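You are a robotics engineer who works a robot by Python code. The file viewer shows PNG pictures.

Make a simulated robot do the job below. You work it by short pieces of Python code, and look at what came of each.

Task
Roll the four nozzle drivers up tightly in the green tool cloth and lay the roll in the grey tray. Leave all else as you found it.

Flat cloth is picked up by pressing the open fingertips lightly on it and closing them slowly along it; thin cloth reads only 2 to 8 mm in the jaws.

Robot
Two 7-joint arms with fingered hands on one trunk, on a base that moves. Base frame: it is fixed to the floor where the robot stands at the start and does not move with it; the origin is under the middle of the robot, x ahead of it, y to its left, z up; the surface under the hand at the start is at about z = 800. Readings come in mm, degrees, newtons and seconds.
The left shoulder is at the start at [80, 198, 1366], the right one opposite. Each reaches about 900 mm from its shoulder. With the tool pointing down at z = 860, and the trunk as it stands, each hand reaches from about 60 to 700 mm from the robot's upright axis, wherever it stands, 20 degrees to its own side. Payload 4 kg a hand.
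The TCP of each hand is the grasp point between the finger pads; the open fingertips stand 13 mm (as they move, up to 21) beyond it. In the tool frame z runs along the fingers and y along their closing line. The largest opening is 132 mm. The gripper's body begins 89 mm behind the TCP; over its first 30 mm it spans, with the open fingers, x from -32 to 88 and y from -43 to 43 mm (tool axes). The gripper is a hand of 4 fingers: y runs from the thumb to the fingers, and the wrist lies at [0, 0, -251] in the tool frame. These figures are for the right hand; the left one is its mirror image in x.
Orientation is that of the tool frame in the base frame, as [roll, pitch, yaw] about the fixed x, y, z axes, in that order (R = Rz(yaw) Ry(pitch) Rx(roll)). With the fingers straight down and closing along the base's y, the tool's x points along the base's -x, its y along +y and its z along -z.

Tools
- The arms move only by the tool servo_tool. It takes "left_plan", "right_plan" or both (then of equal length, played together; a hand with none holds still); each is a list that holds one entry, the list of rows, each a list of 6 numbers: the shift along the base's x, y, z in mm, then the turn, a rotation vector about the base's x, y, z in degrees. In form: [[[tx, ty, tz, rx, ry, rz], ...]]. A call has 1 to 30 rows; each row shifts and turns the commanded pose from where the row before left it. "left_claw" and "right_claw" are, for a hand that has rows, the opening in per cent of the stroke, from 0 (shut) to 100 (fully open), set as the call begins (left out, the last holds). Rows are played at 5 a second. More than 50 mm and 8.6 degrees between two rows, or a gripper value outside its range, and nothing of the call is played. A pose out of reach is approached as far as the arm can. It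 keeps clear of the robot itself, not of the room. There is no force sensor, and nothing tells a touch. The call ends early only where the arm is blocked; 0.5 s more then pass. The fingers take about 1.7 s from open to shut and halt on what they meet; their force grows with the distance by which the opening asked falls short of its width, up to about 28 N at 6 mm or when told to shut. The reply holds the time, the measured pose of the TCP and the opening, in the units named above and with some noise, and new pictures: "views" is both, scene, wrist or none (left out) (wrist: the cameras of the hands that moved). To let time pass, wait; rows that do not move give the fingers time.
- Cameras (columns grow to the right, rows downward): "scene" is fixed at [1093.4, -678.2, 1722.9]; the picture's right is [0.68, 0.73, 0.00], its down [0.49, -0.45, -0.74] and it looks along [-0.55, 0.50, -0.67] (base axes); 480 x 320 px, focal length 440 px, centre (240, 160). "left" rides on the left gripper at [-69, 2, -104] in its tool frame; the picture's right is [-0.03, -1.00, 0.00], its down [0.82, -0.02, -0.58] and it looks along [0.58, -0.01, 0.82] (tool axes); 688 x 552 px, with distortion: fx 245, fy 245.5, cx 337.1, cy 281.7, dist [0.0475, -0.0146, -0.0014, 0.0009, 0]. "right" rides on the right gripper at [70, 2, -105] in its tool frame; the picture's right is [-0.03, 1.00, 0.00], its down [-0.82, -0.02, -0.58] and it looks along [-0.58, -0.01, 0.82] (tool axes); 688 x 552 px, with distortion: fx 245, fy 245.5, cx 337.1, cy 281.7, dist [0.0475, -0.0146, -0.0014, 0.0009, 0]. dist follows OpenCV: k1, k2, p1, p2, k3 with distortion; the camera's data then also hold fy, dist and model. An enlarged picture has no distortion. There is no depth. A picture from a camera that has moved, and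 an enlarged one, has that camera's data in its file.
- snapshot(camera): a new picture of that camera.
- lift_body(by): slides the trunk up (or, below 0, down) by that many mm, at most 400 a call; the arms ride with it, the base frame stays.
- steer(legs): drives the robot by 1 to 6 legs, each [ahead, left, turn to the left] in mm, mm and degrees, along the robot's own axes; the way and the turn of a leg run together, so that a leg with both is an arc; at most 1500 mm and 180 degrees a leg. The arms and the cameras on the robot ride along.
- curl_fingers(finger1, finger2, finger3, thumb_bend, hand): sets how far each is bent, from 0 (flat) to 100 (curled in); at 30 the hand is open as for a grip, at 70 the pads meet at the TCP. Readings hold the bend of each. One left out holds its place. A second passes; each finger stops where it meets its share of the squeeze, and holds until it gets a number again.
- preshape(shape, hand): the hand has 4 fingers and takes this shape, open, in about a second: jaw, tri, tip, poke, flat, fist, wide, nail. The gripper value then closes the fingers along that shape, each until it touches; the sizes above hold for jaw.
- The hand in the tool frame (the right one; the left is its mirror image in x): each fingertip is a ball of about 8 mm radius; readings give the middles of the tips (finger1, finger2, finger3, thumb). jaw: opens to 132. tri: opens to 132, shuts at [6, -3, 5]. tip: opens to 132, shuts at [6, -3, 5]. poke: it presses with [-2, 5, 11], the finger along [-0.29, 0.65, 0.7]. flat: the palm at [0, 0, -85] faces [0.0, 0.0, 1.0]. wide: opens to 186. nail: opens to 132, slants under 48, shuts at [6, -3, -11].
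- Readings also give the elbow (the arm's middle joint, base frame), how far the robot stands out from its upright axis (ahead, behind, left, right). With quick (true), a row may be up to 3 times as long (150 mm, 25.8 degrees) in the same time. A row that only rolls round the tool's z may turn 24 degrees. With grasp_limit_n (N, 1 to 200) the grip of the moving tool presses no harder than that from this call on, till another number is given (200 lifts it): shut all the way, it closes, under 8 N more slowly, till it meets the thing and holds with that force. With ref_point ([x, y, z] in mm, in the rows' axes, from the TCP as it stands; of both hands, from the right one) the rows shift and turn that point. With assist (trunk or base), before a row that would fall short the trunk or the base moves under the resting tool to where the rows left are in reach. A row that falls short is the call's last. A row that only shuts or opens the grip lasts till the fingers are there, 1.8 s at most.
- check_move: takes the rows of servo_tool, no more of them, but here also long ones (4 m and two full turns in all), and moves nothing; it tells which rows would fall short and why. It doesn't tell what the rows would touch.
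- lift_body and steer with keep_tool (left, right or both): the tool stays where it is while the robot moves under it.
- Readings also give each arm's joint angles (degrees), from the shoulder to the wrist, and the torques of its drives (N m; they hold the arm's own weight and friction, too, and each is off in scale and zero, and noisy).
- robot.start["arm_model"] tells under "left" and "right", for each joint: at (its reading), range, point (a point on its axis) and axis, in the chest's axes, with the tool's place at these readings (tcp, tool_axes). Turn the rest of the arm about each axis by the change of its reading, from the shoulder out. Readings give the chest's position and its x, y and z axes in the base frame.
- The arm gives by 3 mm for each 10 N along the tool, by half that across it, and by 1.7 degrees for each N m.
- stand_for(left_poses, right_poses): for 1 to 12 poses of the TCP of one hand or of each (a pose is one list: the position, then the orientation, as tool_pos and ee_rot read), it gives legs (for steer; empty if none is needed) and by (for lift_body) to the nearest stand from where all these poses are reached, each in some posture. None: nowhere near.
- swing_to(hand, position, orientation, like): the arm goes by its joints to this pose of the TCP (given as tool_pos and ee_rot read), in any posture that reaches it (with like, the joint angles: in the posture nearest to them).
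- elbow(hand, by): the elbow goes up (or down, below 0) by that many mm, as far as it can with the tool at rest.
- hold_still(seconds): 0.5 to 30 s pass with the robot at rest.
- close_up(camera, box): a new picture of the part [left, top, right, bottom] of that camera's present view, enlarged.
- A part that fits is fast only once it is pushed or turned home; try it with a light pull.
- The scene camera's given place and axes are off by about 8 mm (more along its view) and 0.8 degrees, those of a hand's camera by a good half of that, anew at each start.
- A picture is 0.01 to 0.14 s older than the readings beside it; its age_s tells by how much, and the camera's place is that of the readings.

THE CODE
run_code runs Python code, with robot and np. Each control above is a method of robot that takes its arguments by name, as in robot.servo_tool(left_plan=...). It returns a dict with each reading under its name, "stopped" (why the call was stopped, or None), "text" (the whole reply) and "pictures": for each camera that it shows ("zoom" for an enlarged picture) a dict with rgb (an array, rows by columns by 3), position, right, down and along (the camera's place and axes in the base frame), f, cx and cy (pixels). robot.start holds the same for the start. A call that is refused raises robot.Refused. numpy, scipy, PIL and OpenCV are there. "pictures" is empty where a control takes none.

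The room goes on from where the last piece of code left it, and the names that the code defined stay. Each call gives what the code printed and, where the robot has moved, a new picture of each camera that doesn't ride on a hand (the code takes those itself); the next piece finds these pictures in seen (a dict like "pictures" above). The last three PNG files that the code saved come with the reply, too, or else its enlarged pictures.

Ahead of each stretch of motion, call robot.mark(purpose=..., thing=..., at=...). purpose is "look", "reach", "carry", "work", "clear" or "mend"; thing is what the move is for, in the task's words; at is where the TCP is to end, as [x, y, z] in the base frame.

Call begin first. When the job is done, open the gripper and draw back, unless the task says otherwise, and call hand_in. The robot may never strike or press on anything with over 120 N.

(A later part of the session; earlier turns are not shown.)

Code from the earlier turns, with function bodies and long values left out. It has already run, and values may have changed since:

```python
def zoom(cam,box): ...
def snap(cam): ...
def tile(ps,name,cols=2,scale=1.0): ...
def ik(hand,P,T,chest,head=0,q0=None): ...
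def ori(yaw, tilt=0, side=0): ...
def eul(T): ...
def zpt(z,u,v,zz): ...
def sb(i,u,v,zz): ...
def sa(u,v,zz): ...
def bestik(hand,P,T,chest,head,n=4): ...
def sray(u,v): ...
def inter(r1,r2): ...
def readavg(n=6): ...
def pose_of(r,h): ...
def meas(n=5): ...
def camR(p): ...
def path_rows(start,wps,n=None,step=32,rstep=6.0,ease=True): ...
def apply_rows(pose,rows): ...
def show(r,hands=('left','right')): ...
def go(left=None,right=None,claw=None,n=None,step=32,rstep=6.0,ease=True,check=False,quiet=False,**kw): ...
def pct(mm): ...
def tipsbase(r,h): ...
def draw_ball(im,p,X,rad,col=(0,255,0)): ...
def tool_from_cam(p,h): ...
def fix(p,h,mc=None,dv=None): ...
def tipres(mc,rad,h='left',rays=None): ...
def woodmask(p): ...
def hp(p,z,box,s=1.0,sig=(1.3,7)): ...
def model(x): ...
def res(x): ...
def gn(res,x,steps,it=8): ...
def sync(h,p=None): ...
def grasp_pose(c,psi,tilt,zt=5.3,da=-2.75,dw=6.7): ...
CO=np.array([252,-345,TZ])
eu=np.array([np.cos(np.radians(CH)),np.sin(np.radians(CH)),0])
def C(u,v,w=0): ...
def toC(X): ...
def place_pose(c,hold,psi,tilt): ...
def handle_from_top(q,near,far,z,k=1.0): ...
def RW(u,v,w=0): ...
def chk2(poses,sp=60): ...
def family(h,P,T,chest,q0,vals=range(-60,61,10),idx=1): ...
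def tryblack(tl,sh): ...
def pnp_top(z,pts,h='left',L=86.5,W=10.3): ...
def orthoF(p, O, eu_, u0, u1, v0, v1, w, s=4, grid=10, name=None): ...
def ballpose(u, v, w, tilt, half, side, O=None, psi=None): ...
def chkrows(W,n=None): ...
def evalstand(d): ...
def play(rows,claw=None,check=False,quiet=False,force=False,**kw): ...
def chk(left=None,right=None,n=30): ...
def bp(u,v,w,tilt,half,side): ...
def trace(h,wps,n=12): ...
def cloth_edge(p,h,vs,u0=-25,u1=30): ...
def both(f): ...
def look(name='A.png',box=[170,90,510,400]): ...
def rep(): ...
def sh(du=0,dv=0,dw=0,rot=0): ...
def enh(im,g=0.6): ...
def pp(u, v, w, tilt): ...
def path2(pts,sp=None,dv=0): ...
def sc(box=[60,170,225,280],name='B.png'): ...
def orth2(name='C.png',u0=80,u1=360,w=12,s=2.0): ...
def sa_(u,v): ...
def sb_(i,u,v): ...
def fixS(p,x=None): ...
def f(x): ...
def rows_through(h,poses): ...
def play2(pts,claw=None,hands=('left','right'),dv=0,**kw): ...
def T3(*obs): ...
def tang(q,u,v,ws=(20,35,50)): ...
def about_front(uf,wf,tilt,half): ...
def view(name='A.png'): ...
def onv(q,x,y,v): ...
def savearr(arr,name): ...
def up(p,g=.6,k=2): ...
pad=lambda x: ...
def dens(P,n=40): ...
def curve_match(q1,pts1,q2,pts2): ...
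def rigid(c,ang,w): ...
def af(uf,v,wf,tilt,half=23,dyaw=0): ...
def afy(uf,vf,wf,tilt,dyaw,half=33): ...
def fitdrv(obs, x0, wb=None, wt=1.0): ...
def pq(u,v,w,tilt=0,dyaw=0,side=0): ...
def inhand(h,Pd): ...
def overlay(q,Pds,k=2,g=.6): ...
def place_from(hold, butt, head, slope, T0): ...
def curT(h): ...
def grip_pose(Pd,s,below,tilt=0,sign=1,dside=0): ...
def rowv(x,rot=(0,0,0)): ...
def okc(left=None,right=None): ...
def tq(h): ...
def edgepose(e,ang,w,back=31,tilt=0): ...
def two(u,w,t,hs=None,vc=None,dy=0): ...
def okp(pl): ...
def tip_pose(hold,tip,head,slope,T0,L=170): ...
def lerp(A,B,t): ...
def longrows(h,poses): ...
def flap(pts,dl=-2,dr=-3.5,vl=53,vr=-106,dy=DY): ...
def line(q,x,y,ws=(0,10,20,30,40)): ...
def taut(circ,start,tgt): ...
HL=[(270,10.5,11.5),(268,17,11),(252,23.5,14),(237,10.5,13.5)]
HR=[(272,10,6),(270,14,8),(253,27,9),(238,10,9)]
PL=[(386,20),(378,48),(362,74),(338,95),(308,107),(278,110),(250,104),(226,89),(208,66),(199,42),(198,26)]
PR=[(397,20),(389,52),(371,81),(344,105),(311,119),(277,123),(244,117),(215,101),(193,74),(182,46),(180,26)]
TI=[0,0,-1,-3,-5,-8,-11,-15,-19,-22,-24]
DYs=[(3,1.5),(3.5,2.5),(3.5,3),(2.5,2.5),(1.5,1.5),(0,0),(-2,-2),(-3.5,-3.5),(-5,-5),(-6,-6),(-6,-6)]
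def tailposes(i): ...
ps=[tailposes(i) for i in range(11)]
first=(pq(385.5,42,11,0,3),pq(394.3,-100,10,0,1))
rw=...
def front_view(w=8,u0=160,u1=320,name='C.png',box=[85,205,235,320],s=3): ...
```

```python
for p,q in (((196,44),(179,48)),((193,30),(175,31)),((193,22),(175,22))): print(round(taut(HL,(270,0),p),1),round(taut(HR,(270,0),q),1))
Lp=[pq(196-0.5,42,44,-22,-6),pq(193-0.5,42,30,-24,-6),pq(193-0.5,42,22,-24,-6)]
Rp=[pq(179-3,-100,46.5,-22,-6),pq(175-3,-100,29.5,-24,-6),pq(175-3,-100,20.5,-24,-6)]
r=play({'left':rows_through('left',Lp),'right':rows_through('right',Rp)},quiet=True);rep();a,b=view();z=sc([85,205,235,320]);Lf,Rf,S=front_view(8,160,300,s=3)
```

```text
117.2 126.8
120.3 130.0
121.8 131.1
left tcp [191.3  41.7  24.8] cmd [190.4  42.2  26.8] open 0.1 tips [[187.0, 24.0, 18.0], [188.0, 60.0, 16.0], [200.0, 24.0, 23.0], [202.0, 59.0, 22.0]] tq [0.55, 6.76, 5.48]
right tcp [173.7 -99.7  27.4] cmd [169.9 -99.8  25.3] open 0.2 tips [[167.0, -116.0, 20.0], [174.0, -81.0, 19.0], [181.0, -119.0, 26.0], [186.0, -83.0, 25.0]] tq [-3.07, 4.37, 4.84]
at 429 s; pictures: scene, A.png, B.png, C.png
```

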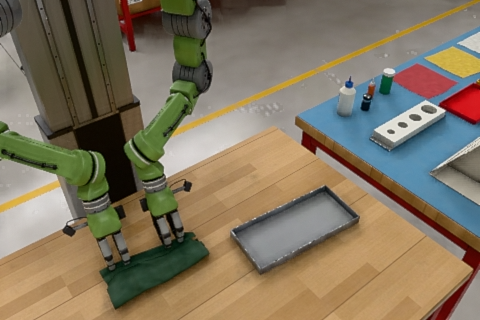

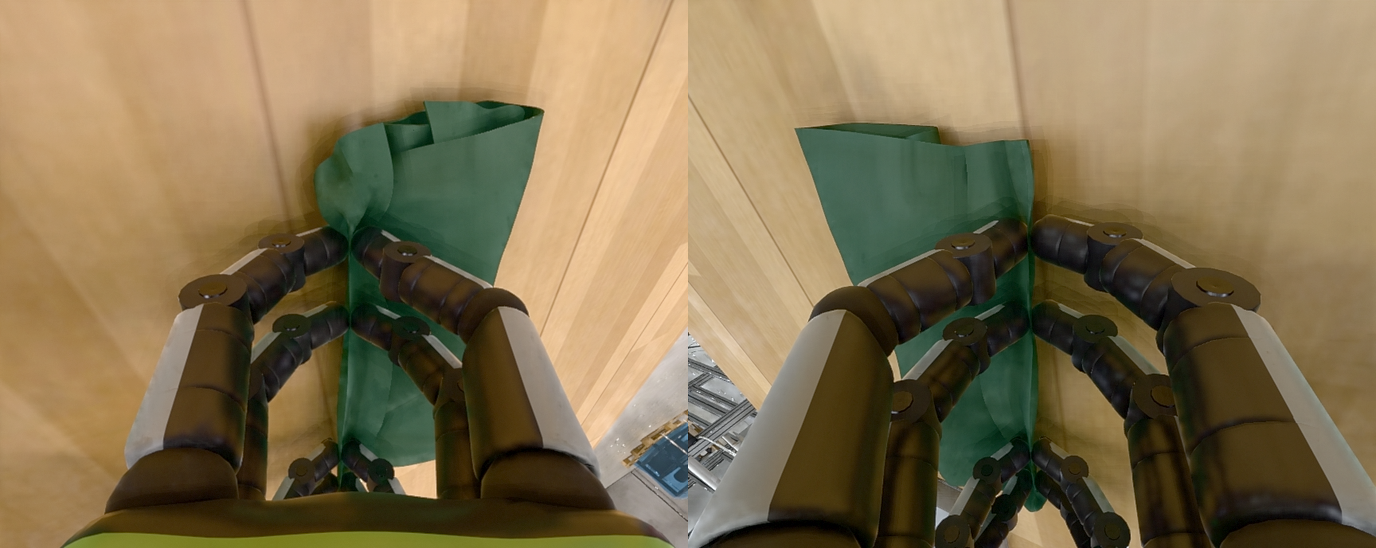

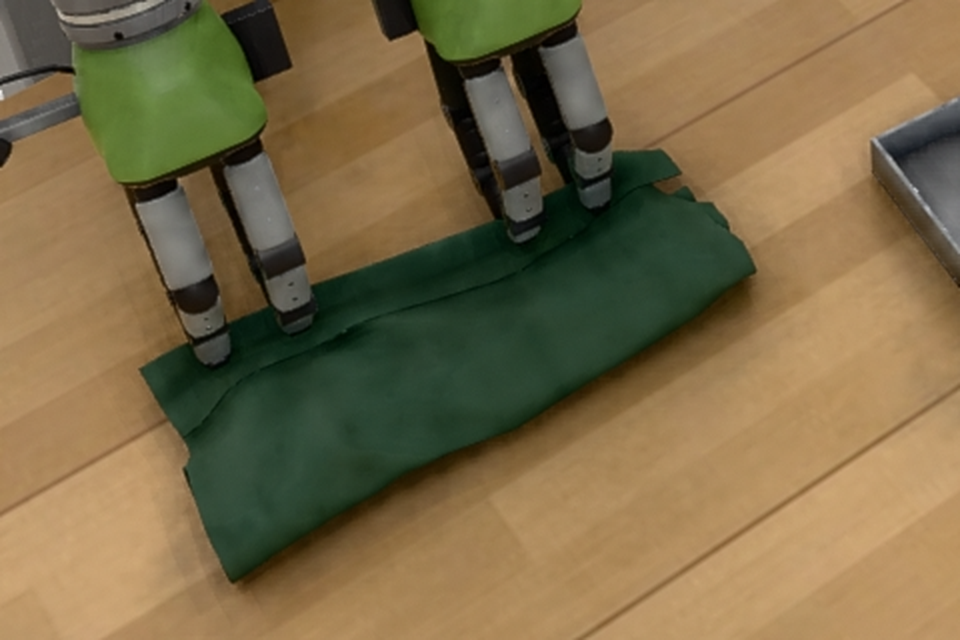

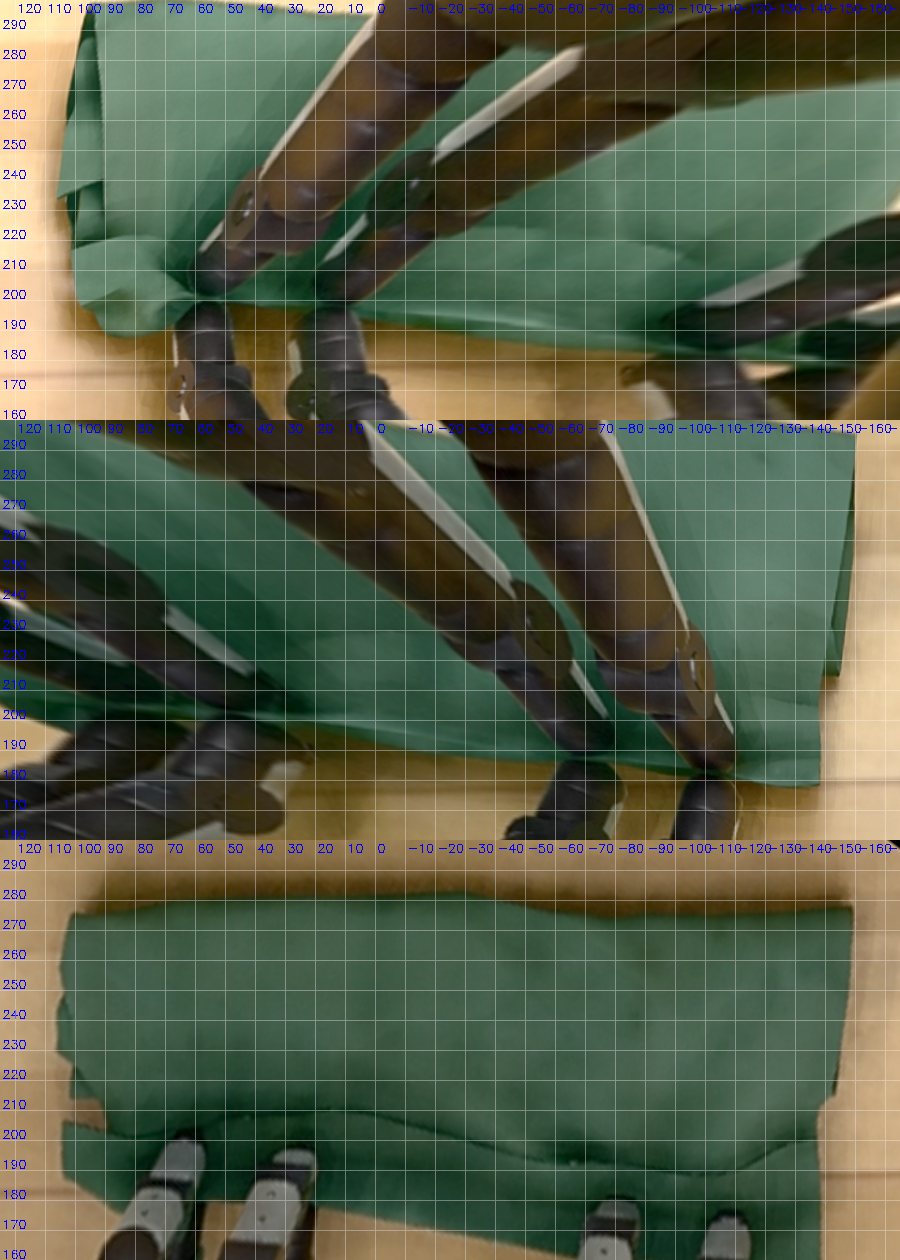

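```python
Lp=[pq(190,42,23.5,-24,-6),pq(186,42,26,-22,-6),pq(184,42,30,-17,-6),pq(186,42,36,-10,-6),pq(190,42,40,-4,-6)]
Rp=[pq(169.5,-100,21.5,-24,-6),pq(165.5,-100,24,-22,-6),pq(163.5,-100,28,-17,-6),pq(165.5,-100,33,-10,-6),pq(169.5,-100,36,-4,-6)]
r=play({'left':rows_through('left',Lp),'right':rows_through('right',Rp)},claw={'left':pct(36),'right':pct(36)},quiet=True);rep();a,b=view();z=sc([85,205,235,320]);Lf,Rf,S=front_view(6,160,300,s=3)
```

```text
left tcp [191.5  41.8  45.3] cmd [189.6  42.   45.2] open 36.6 tips [[164.0, 27.0, 39.0], [168.0, 62.0, 39.0], [215.0, 21.0, 42.0], [219.0, 58.0, 42.0]] tq [3.98, 9.14, 5.58]
right tcp [ 173.4 -100.5   42.1] cmd [ 169.1 -100.    41.2] open 35.5 tips [[146.0, -116.0, 35.0], [150.0, -80.0, 34.0], [197.0, -121.0, 38.0], [202.0, -85.0, 39.0]] tq [0.24, 6.97, 4.61]
at 430 s; pictures: scene, A.png, B.png, C.png
```

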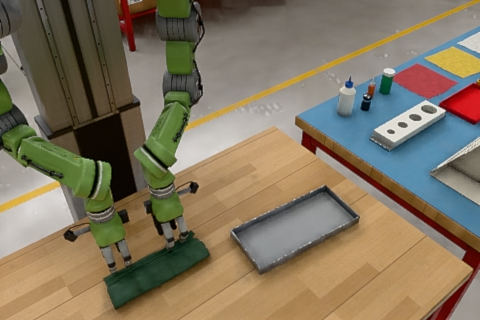

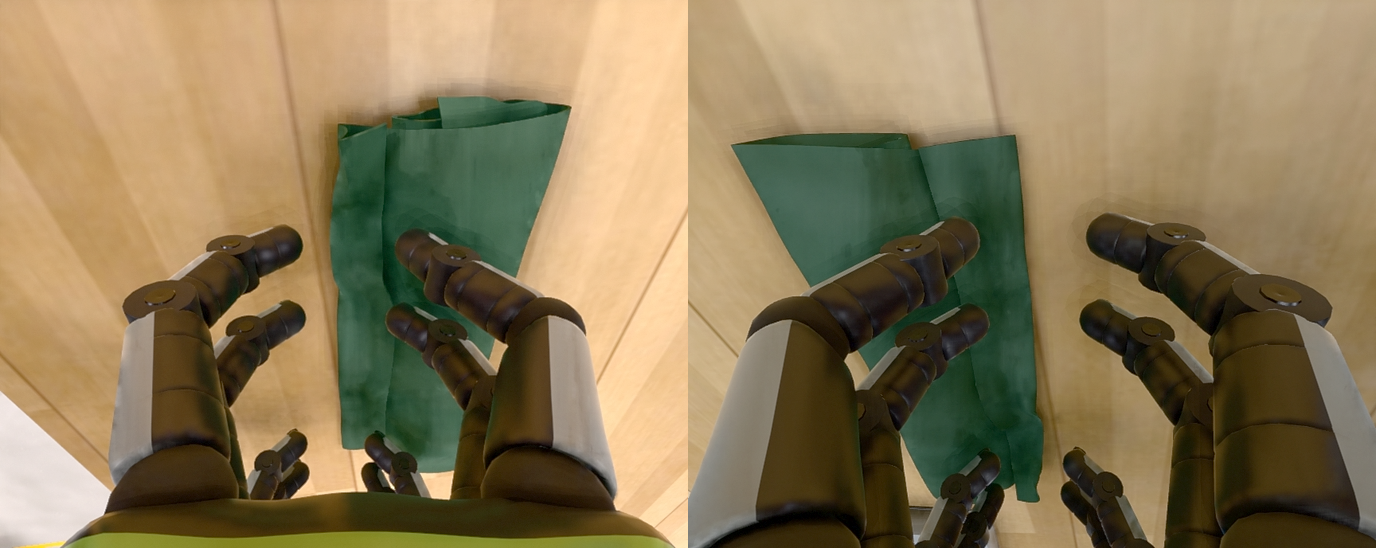

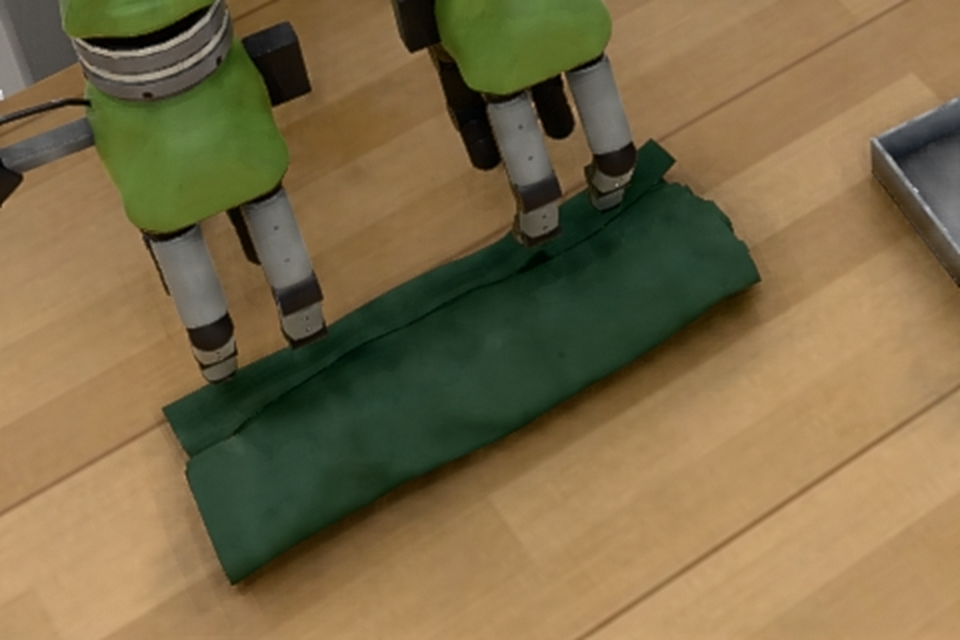

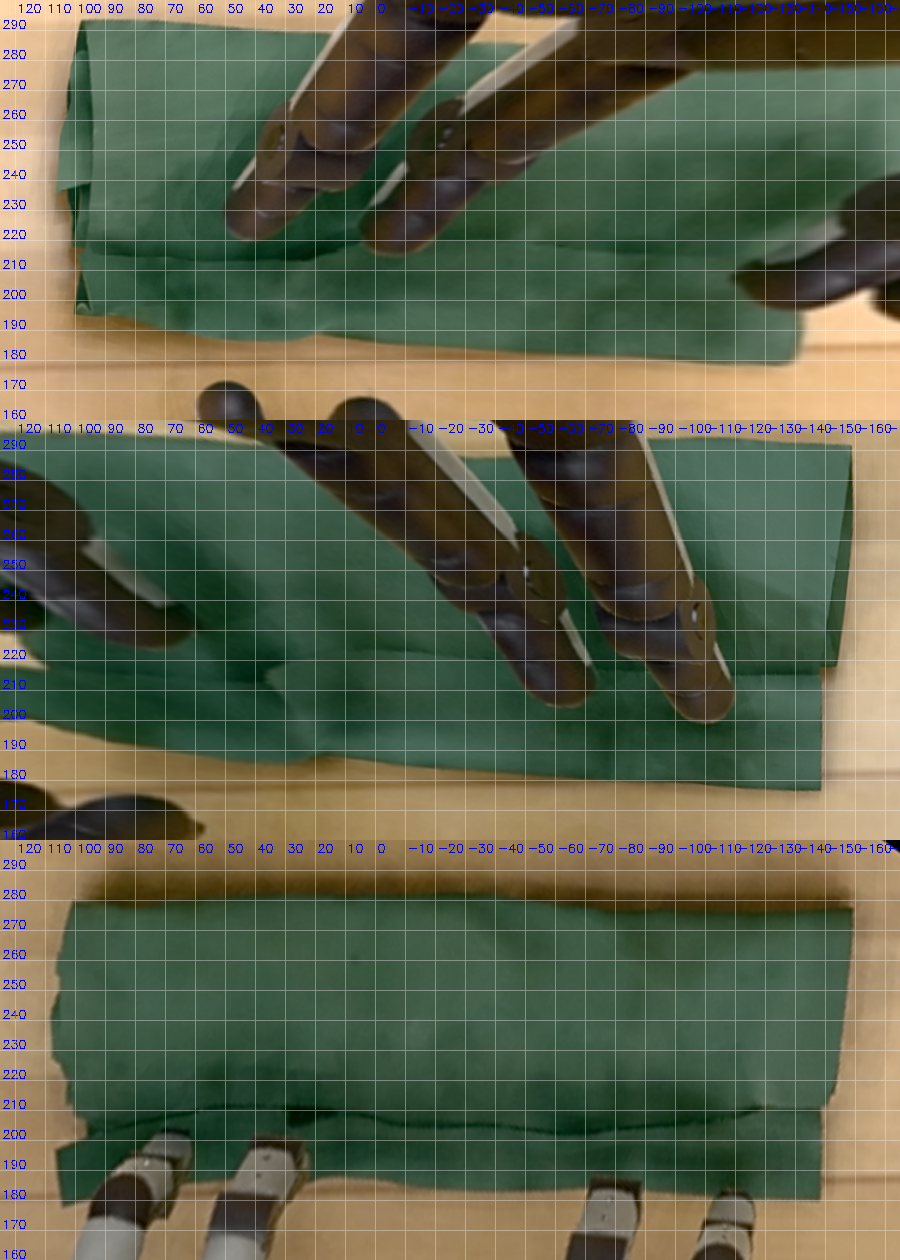

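```python
robot.mark(purpose='work',thing='green tool cloth: smooth out the doubled end',at=[float(x) for x in pq(128,-92,11,5)[0]])
def fb(u,v,w,t,dy,half=26.2): # front-ball pose
    return pq(u-half*np.cos(np.radians(t)),v,w+half*np.sin(np.radians(t)),t,dy)
Lp=[fb(211,43,30,0,-3),fb(208,44,18,4,-1),fb(206,44,10,5,0),fb(200,44,9,5,0),fb(190,44,9,5,0),fb(180,44,9,5,0)]
Rp=[fb(202,-96,29,0,-3),fb(204.5,-92,18,4,-1),fb(203.5,-91,9.5,5,0),fb(197,-91,8,5,0),fb(187,-91,8,5,0),fb(177,-91,8,5,0)]
r=play({'left':rows_through('left',Lp),'right':rows_through('right',Rp)},quiet=True);rep();a,b=view();z=sc([85,205,235,320])
```

```text
left tcp [157.3  41.6  17.2] cmd [154.4  44.   16.5] open 35.6 tips [[131.0, 24.0, 15.0], [131.0, 59.0, 15.0], [183.0, 23.0, 10.0], [183.0, 61.0, 9.0]] tq [1.94, 6.03, 2.75]
right tcp [155.7 -91.9  17.8] cmd [151.4 -91.   15.5] open 35.3 tips [[129.0, -110.0, 15.0], [130.0, -74.0, 14.0], [180.0, -110.0, 9.0], [181.0, -74.0, 9.0]] tq [-1.98, 5.03, 3.82]
at 432 s; pictures: scene, A.png, B.png
```

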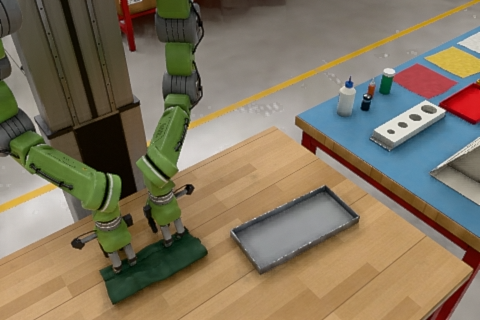

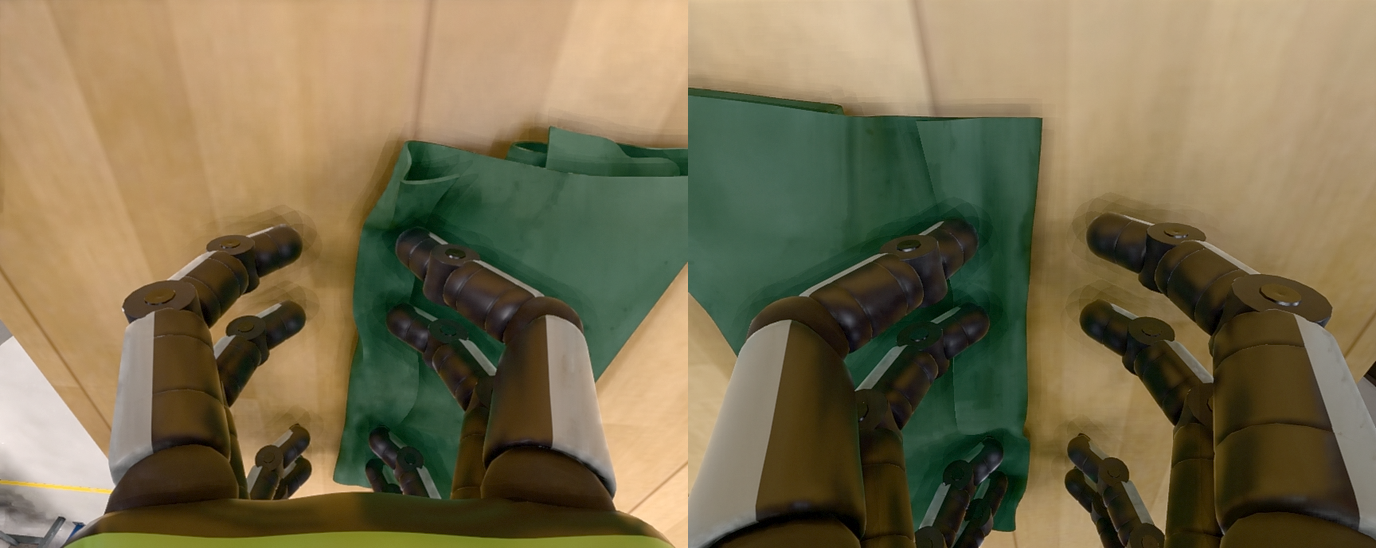

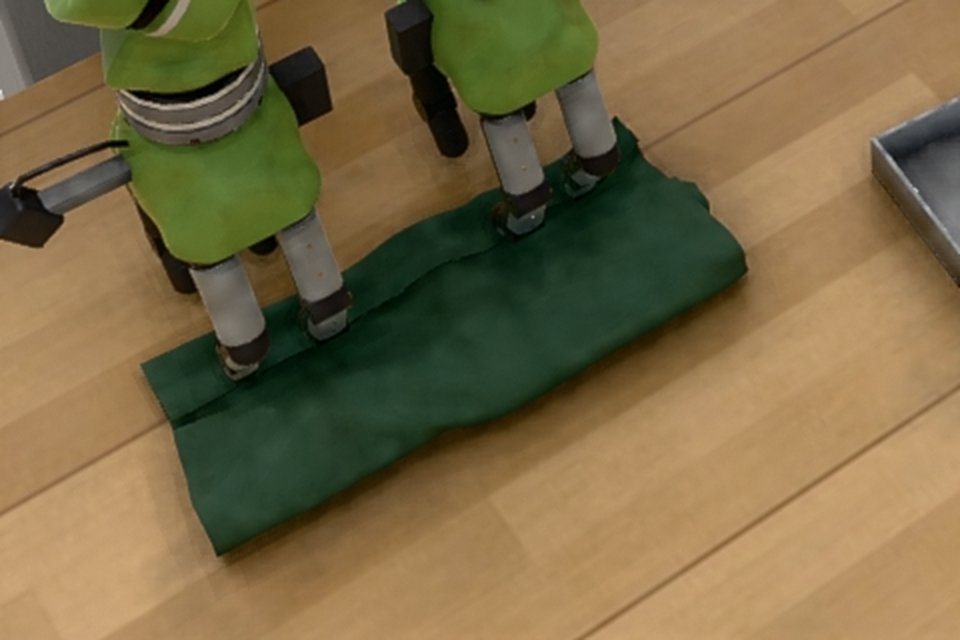

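```python
Lf,Rf,S=front_view(5,150,300,s=3)
a=zoom('left',[320,90,560,280]);b=zoom('right',[100,80,360,290]);tile([enh(a['rgb'],.6),enh(b['rgb'],.6)],'A.png')
```

```text
at 432 s; pictures: C.png, A.png
```

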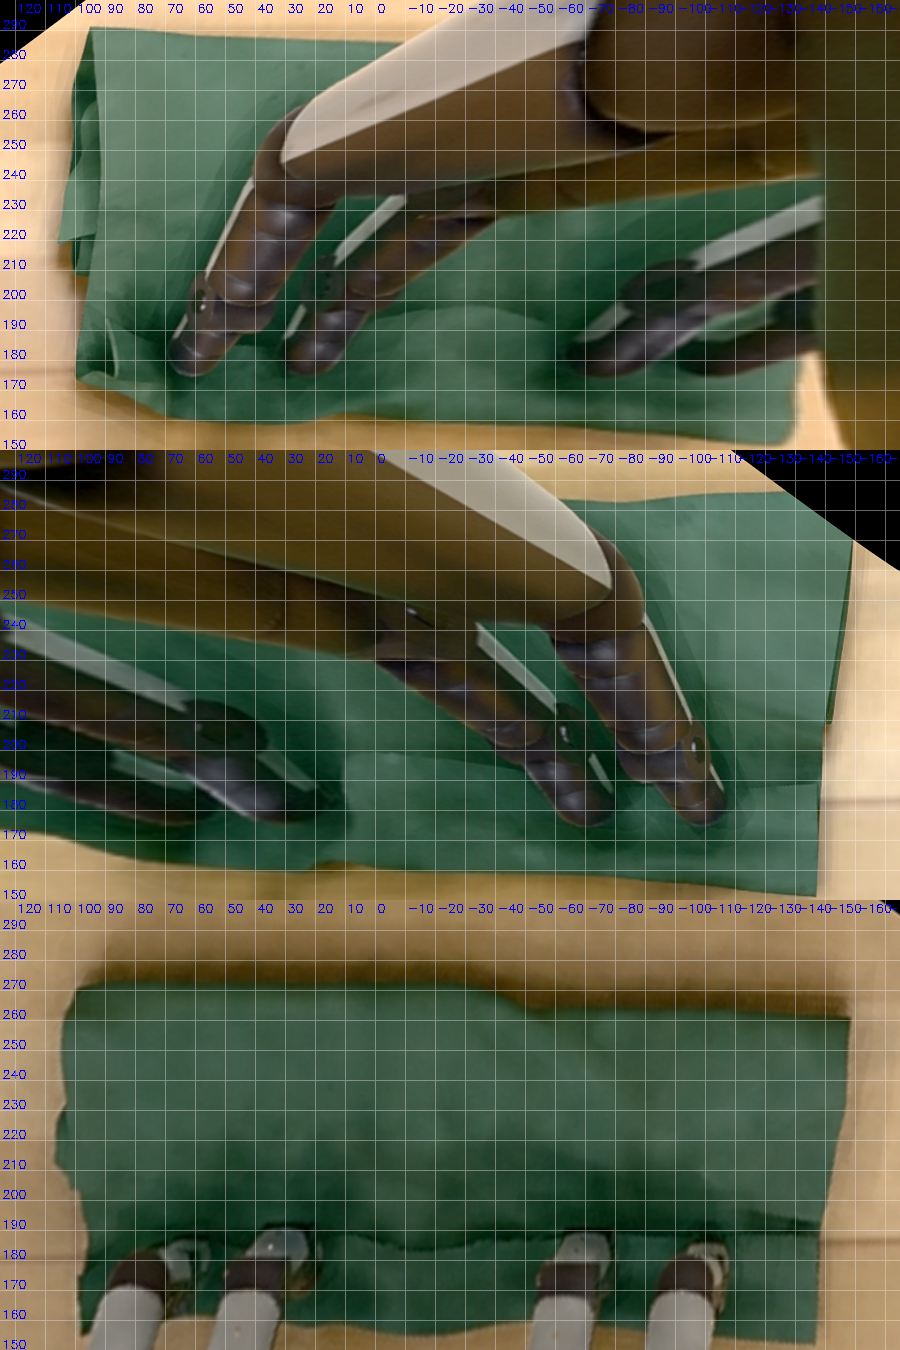

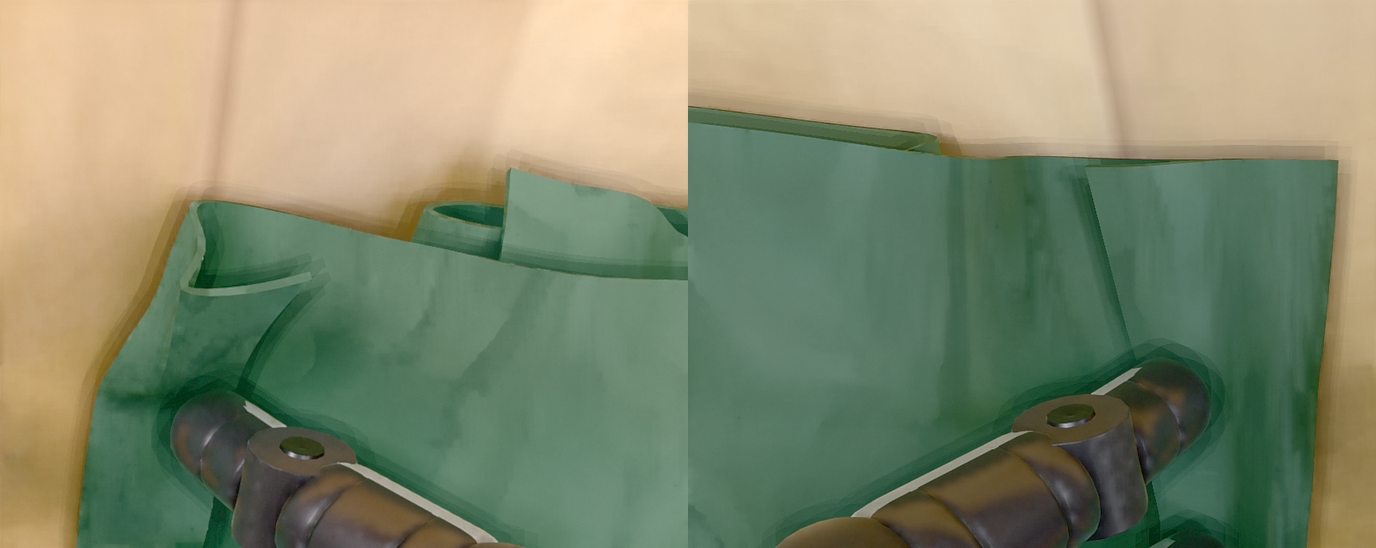

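```python
robot.mark(purpose='mend',thing='green tool cloth: smooth out the doubled end',at=[float(x) for x in pq(160,-91,9,0)[0]])
Lp=[fb(181,44,15,5,0),fb(183,44,24,4,0),pq(170,44,29,0,0),pq(183,44,29,-3,0),pq(189,44,27,-4,0)]
Rp=[fb(178,-91,14,5,0),fb(180,-91,23,4,0),pq(167,-91,28,0,0),pq(180,-91,28,-3,0),pq(186,-91,26,-4,0)]
r=play({'left':rows_through('left',Lp[:1]),'right':rows_through('right',Rp[:1])},quiet=True)
r=play({'left':rows_through('left',Lp[1:]),'right':rows_through('right',Rp[1:])},claw={'left':pct(3),'right':pct(3)},quiet=True);rep();a,b=view();z=sc([85,205,235,320]);Lf,Rf,S=front_view(5,150,300,s=3)
```

```text
left tcp [190.6  44.1  31.4] cmd [188.6  44.   32.2] open 5.8 tips [[181.0, 26.0, 26.0], [181.0, 62.0, 26.0], [201.0, 27.0, 27.0], [200.0, 63.0, 27.0]] tq [3.57, 8.57, 6.14]
right tcp [189.4 -92.4  30.9] cmd [185.6 -91.   31.2] open 2.3 tips [[179.0, -110.0, 25.0], [182.0, -75.0, 26.0], [198.0, -110.0, 26.0], [200.0, -75.0, 26.0]] tq [0.29, 6.94, 5.42]
at 434 s; pictures: scene, A.png, B.png, C.png
```

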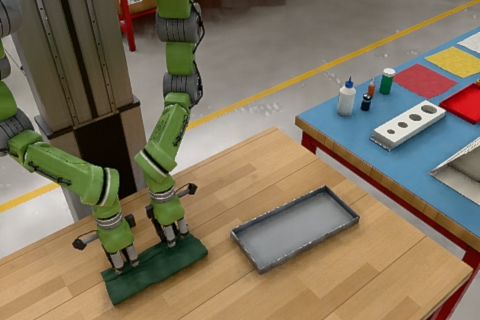

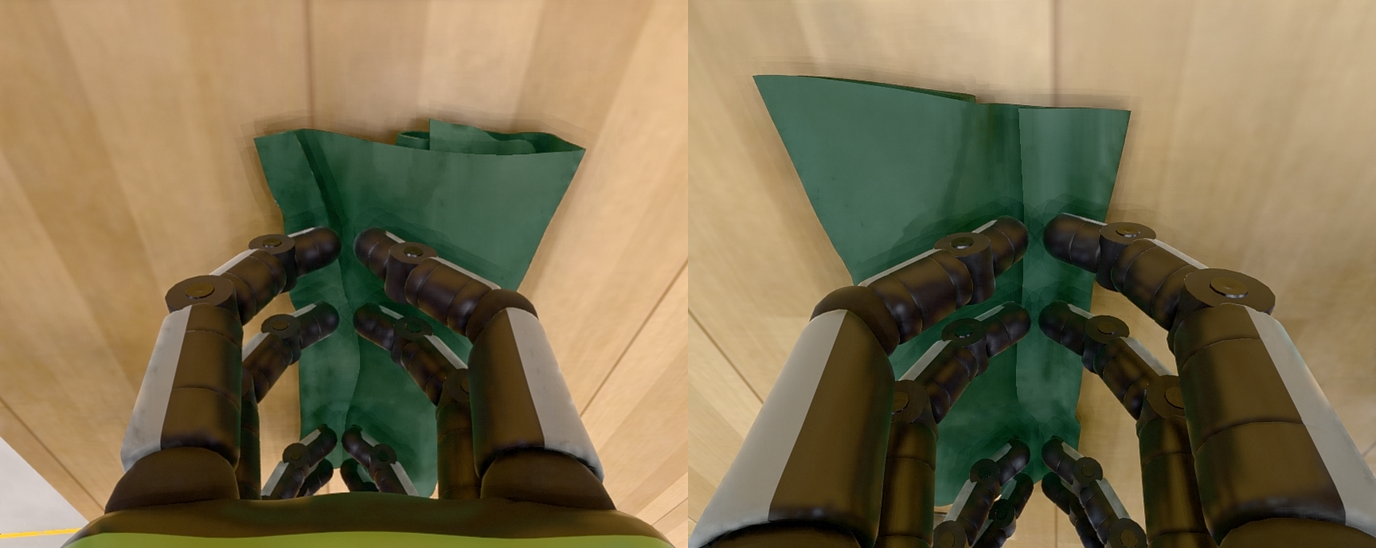

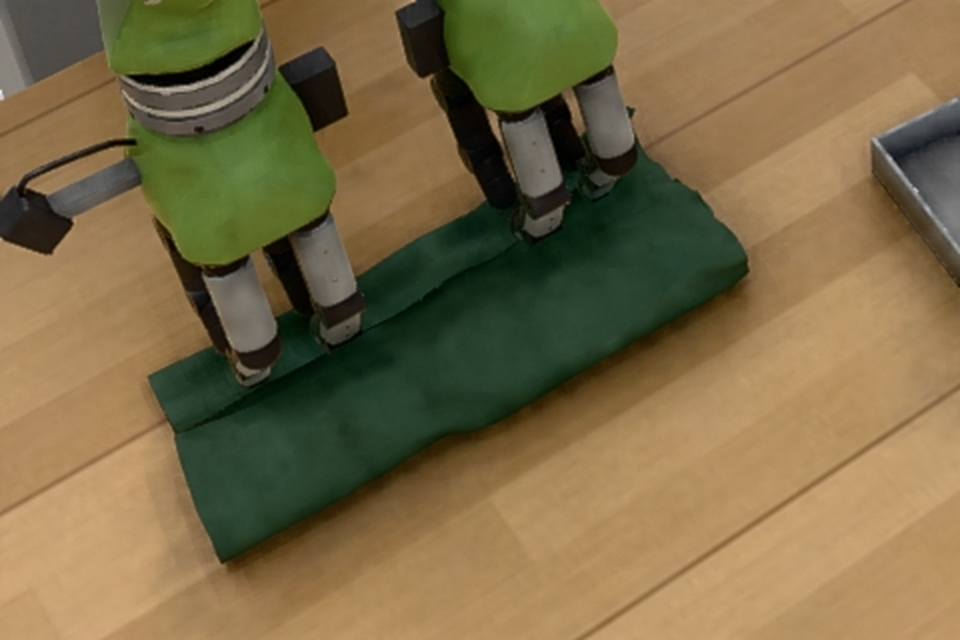

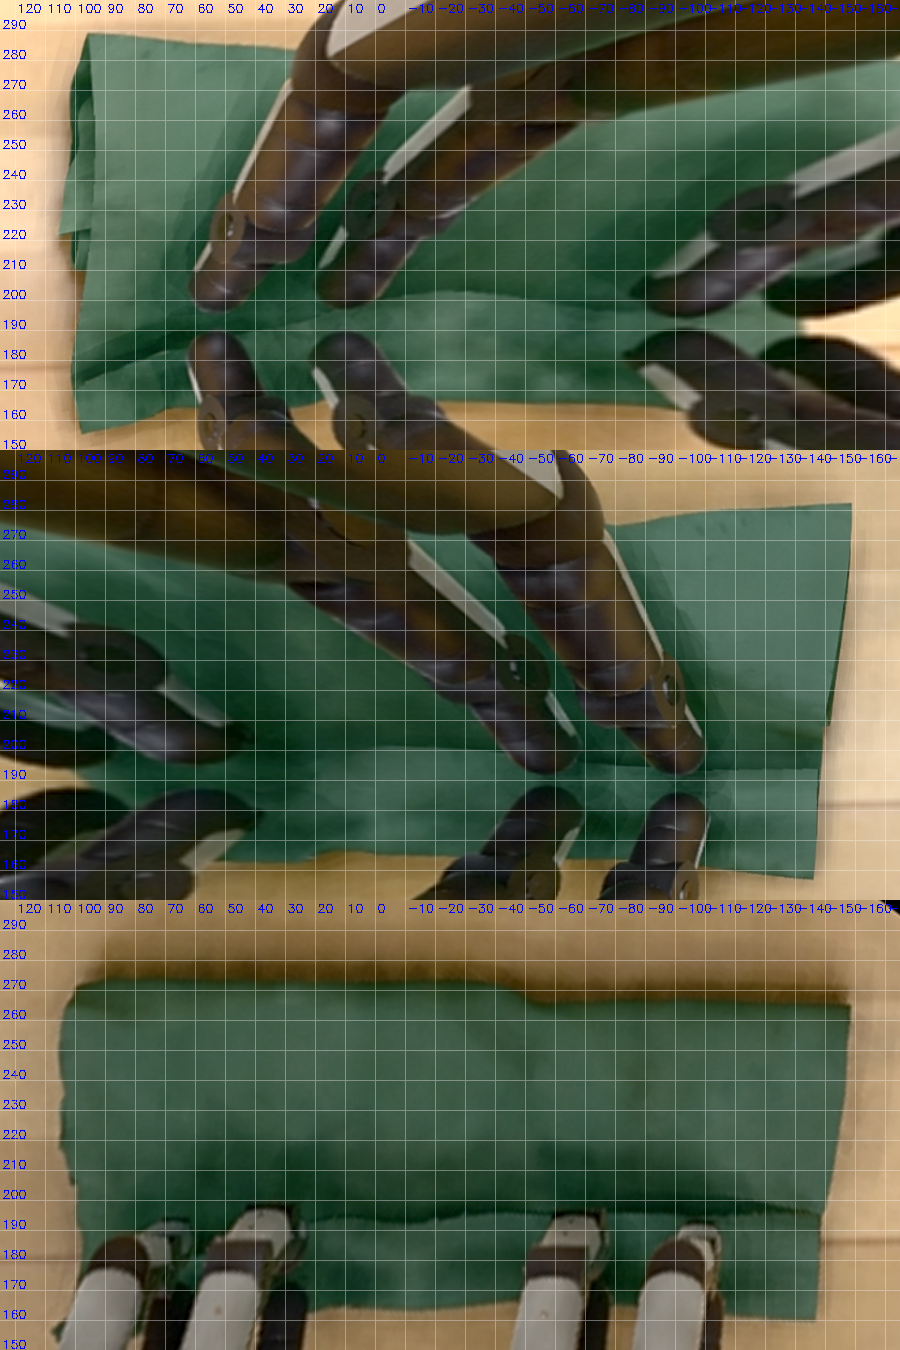

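```python
Lp=[pq(186.5,44,16,-1,5),pq(186,44,9,0,6),pq(186,44,7.5,0,6)]
Rp=[pq(188,-88,15,-1,-1),pq(188.3,-88,8.5,0,-2),pq(188.3,-88,7,0,-2)]
r=play({'left':rows_through('left',Lp),'right':rows_through('right',Rp)},quiet=True);rep()
rows=[sh(-9),sh(-6)]
r=play({'left':rows,'right':rows},claw={'left':pct(33),'right':pct(33)},quiet=True);rep();a,b=view();z=sc([85,205,235,320]);Lf,Rf,S=front_view(5,130,290,s=2.6)
```

```text
left tcp [187.2  44.1  16.3] cmd [186.   44.   12.7] open 3.3 tips [[181.0, 25.0, 11.0], [176.0, 61.0, 11.0], [197.0, 28.0, 12.0], [195.0, 64.0, 11.0]] tq [2.24, 6.19, 3.42]
right tcp [190.9 -89.9  14.4] cmd [188.3 -88.   12.2] open 2.6 tips [[181.0, -107.0, 9.0], [183.0, -71.0, 9.0], [200.0, -108.0, 9.0], [201.0, -73.0, 9.0]] tq [0.92, 6.03, 4.09]
left tcp [173.   42.9  12.4] cmd [171.   44.   12.7] open 32.3 tips [[154.0, 23.0, 9.0], [152.0, 59.0, 9.0], [189.0, 63.0, 10.0], [195.0, 27.0, 10.0]] tq [3.88, 7.68, 4.68]
right tcp [177.8 -89.9  11.3] cmd [173.3 -88.   12.2] open 28.2 tips [[163.0, -107.0, 10.0], [165.0, -72.0, 11.0], [189.0, -73.0, 10.0], [196.0, -109.0, 8.0]] tq [1.14, 6.89, 5.47]
at 437 s; pictures: scene, A.png, B.png, C.png
```

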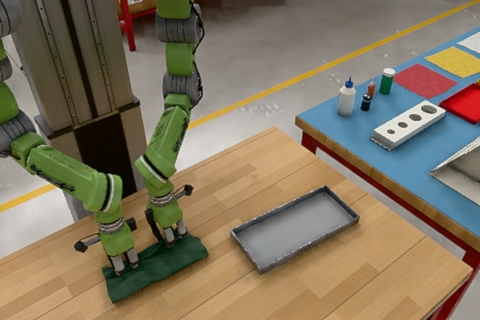

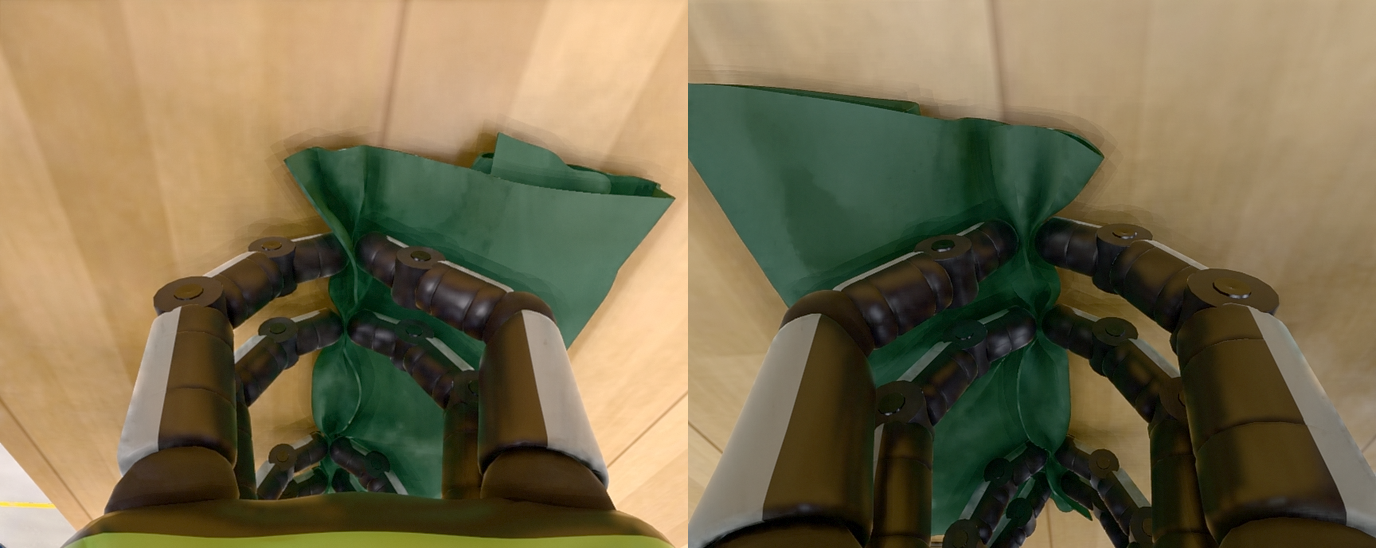

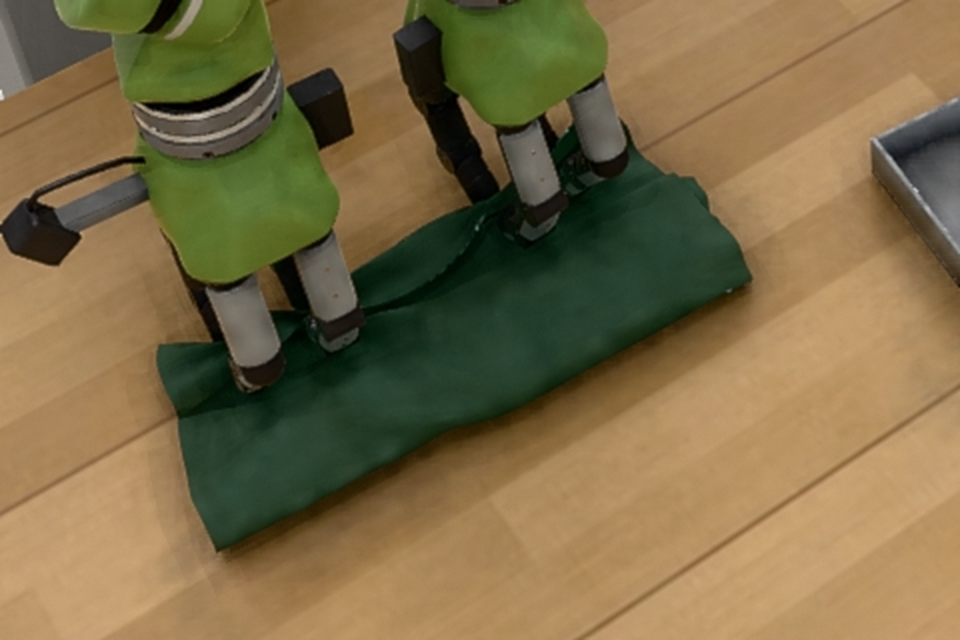

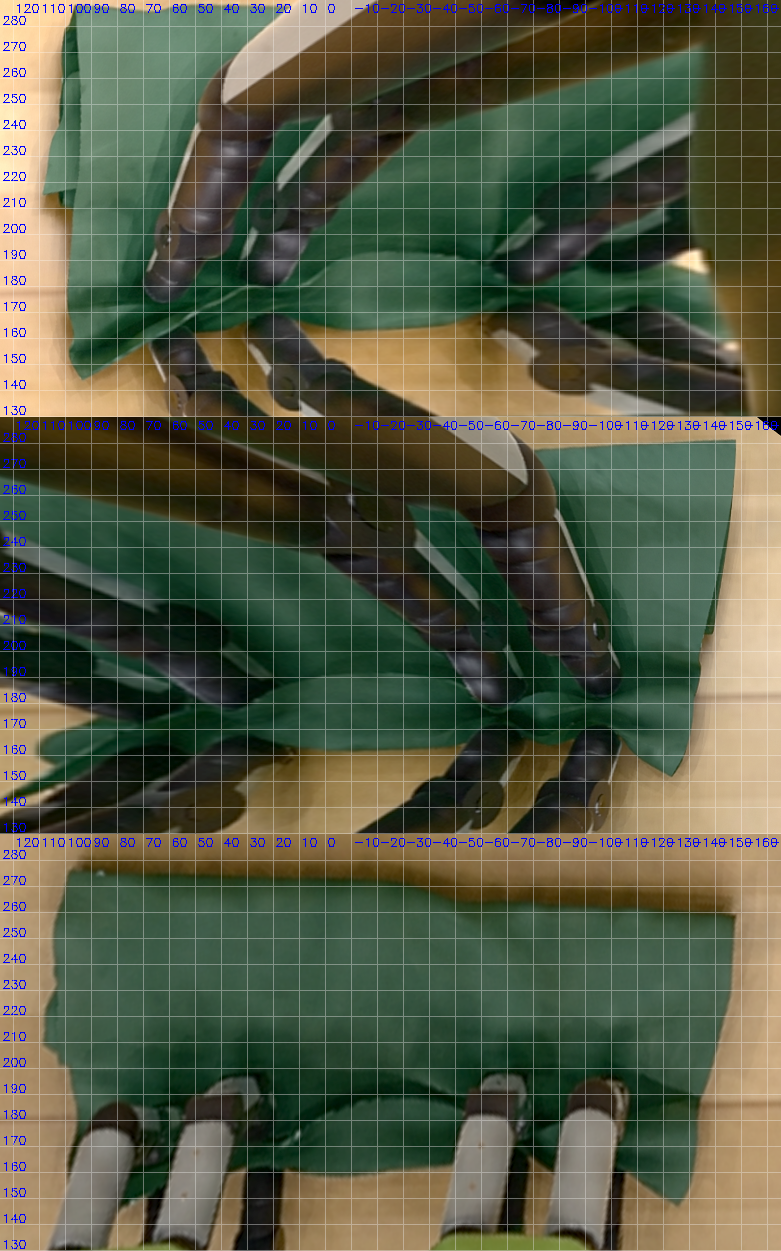

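```python
r=robot.snapshot(camera='left');print(r['text'][:2500])
a=zoom('left',[220,130,460,400]);b=zoom('right',[220,130,460,400]);tile([enh(a['rgb'],.6),enh(b['rgb'],.6)],'A.png');z=sc([95,225,215,305])
```

```text
taken
at 437 s; pictures: A.png, B.png
```

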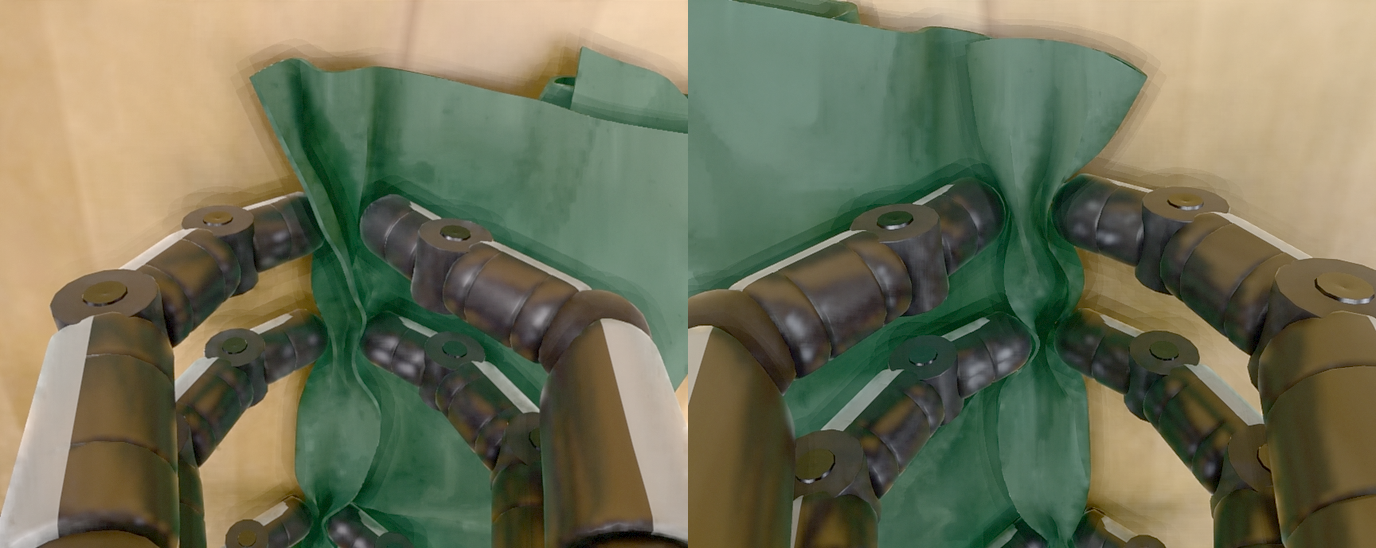

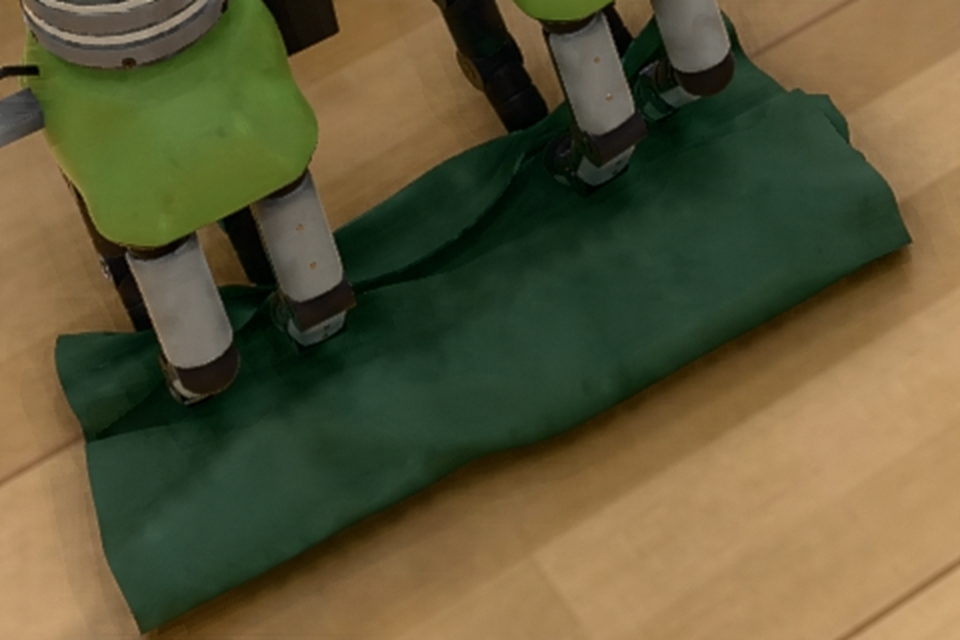

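```python
Lp=[pq(170,44,11,0,6),pq(166,44,12.5,0,6),pq(158,44,13,0,6),pq(150,44,13,0,6)]
Rp=[pq(172.3,-88,10.5,0,-2),pq(168.3,-88,12,0,-2),pq(160.3,-88,12.3,0,-2),pq(152.3,-88,12.3,0,-2)]
r=play({'left':rows_through('left',Lp),'right':rows_through('right',Rp)},claw={'left':pct(14),'right':pct(14)},quiet=True);rep()
a=zoom('left',[220,130,460,400]);b=zoom('right',[220,130,460,400]);tile([enh(a['rgb'],.6),enh(b['rgb'],.6)],'A.png');z=sc([85,205,235,320])
```

```text
left tcp [151.1  43.5  19.6] cmd [150.   44.   18.2] open 14.6 tips [[133.0, 60.0, 15.0], [138.0, 24.0, 15.0], [163.0, 63.0, 14.0], [168.0, 27.0, 15.0]] tq [3.84, 8.13, 5.13]
right tcp [154.2 -90.   17.8] cmd [152.3 -88.   17.5] open 14.5 tips [[138.0, -108.0, 13.0], [140.0, -72.0, 12.0], [169.0, -108.0, 12.0], [170.0, -72.0, 12.0]] tq [0.51, 6.37, 5.02]
at 439 s; pictures: scene, A.png, B.png
```

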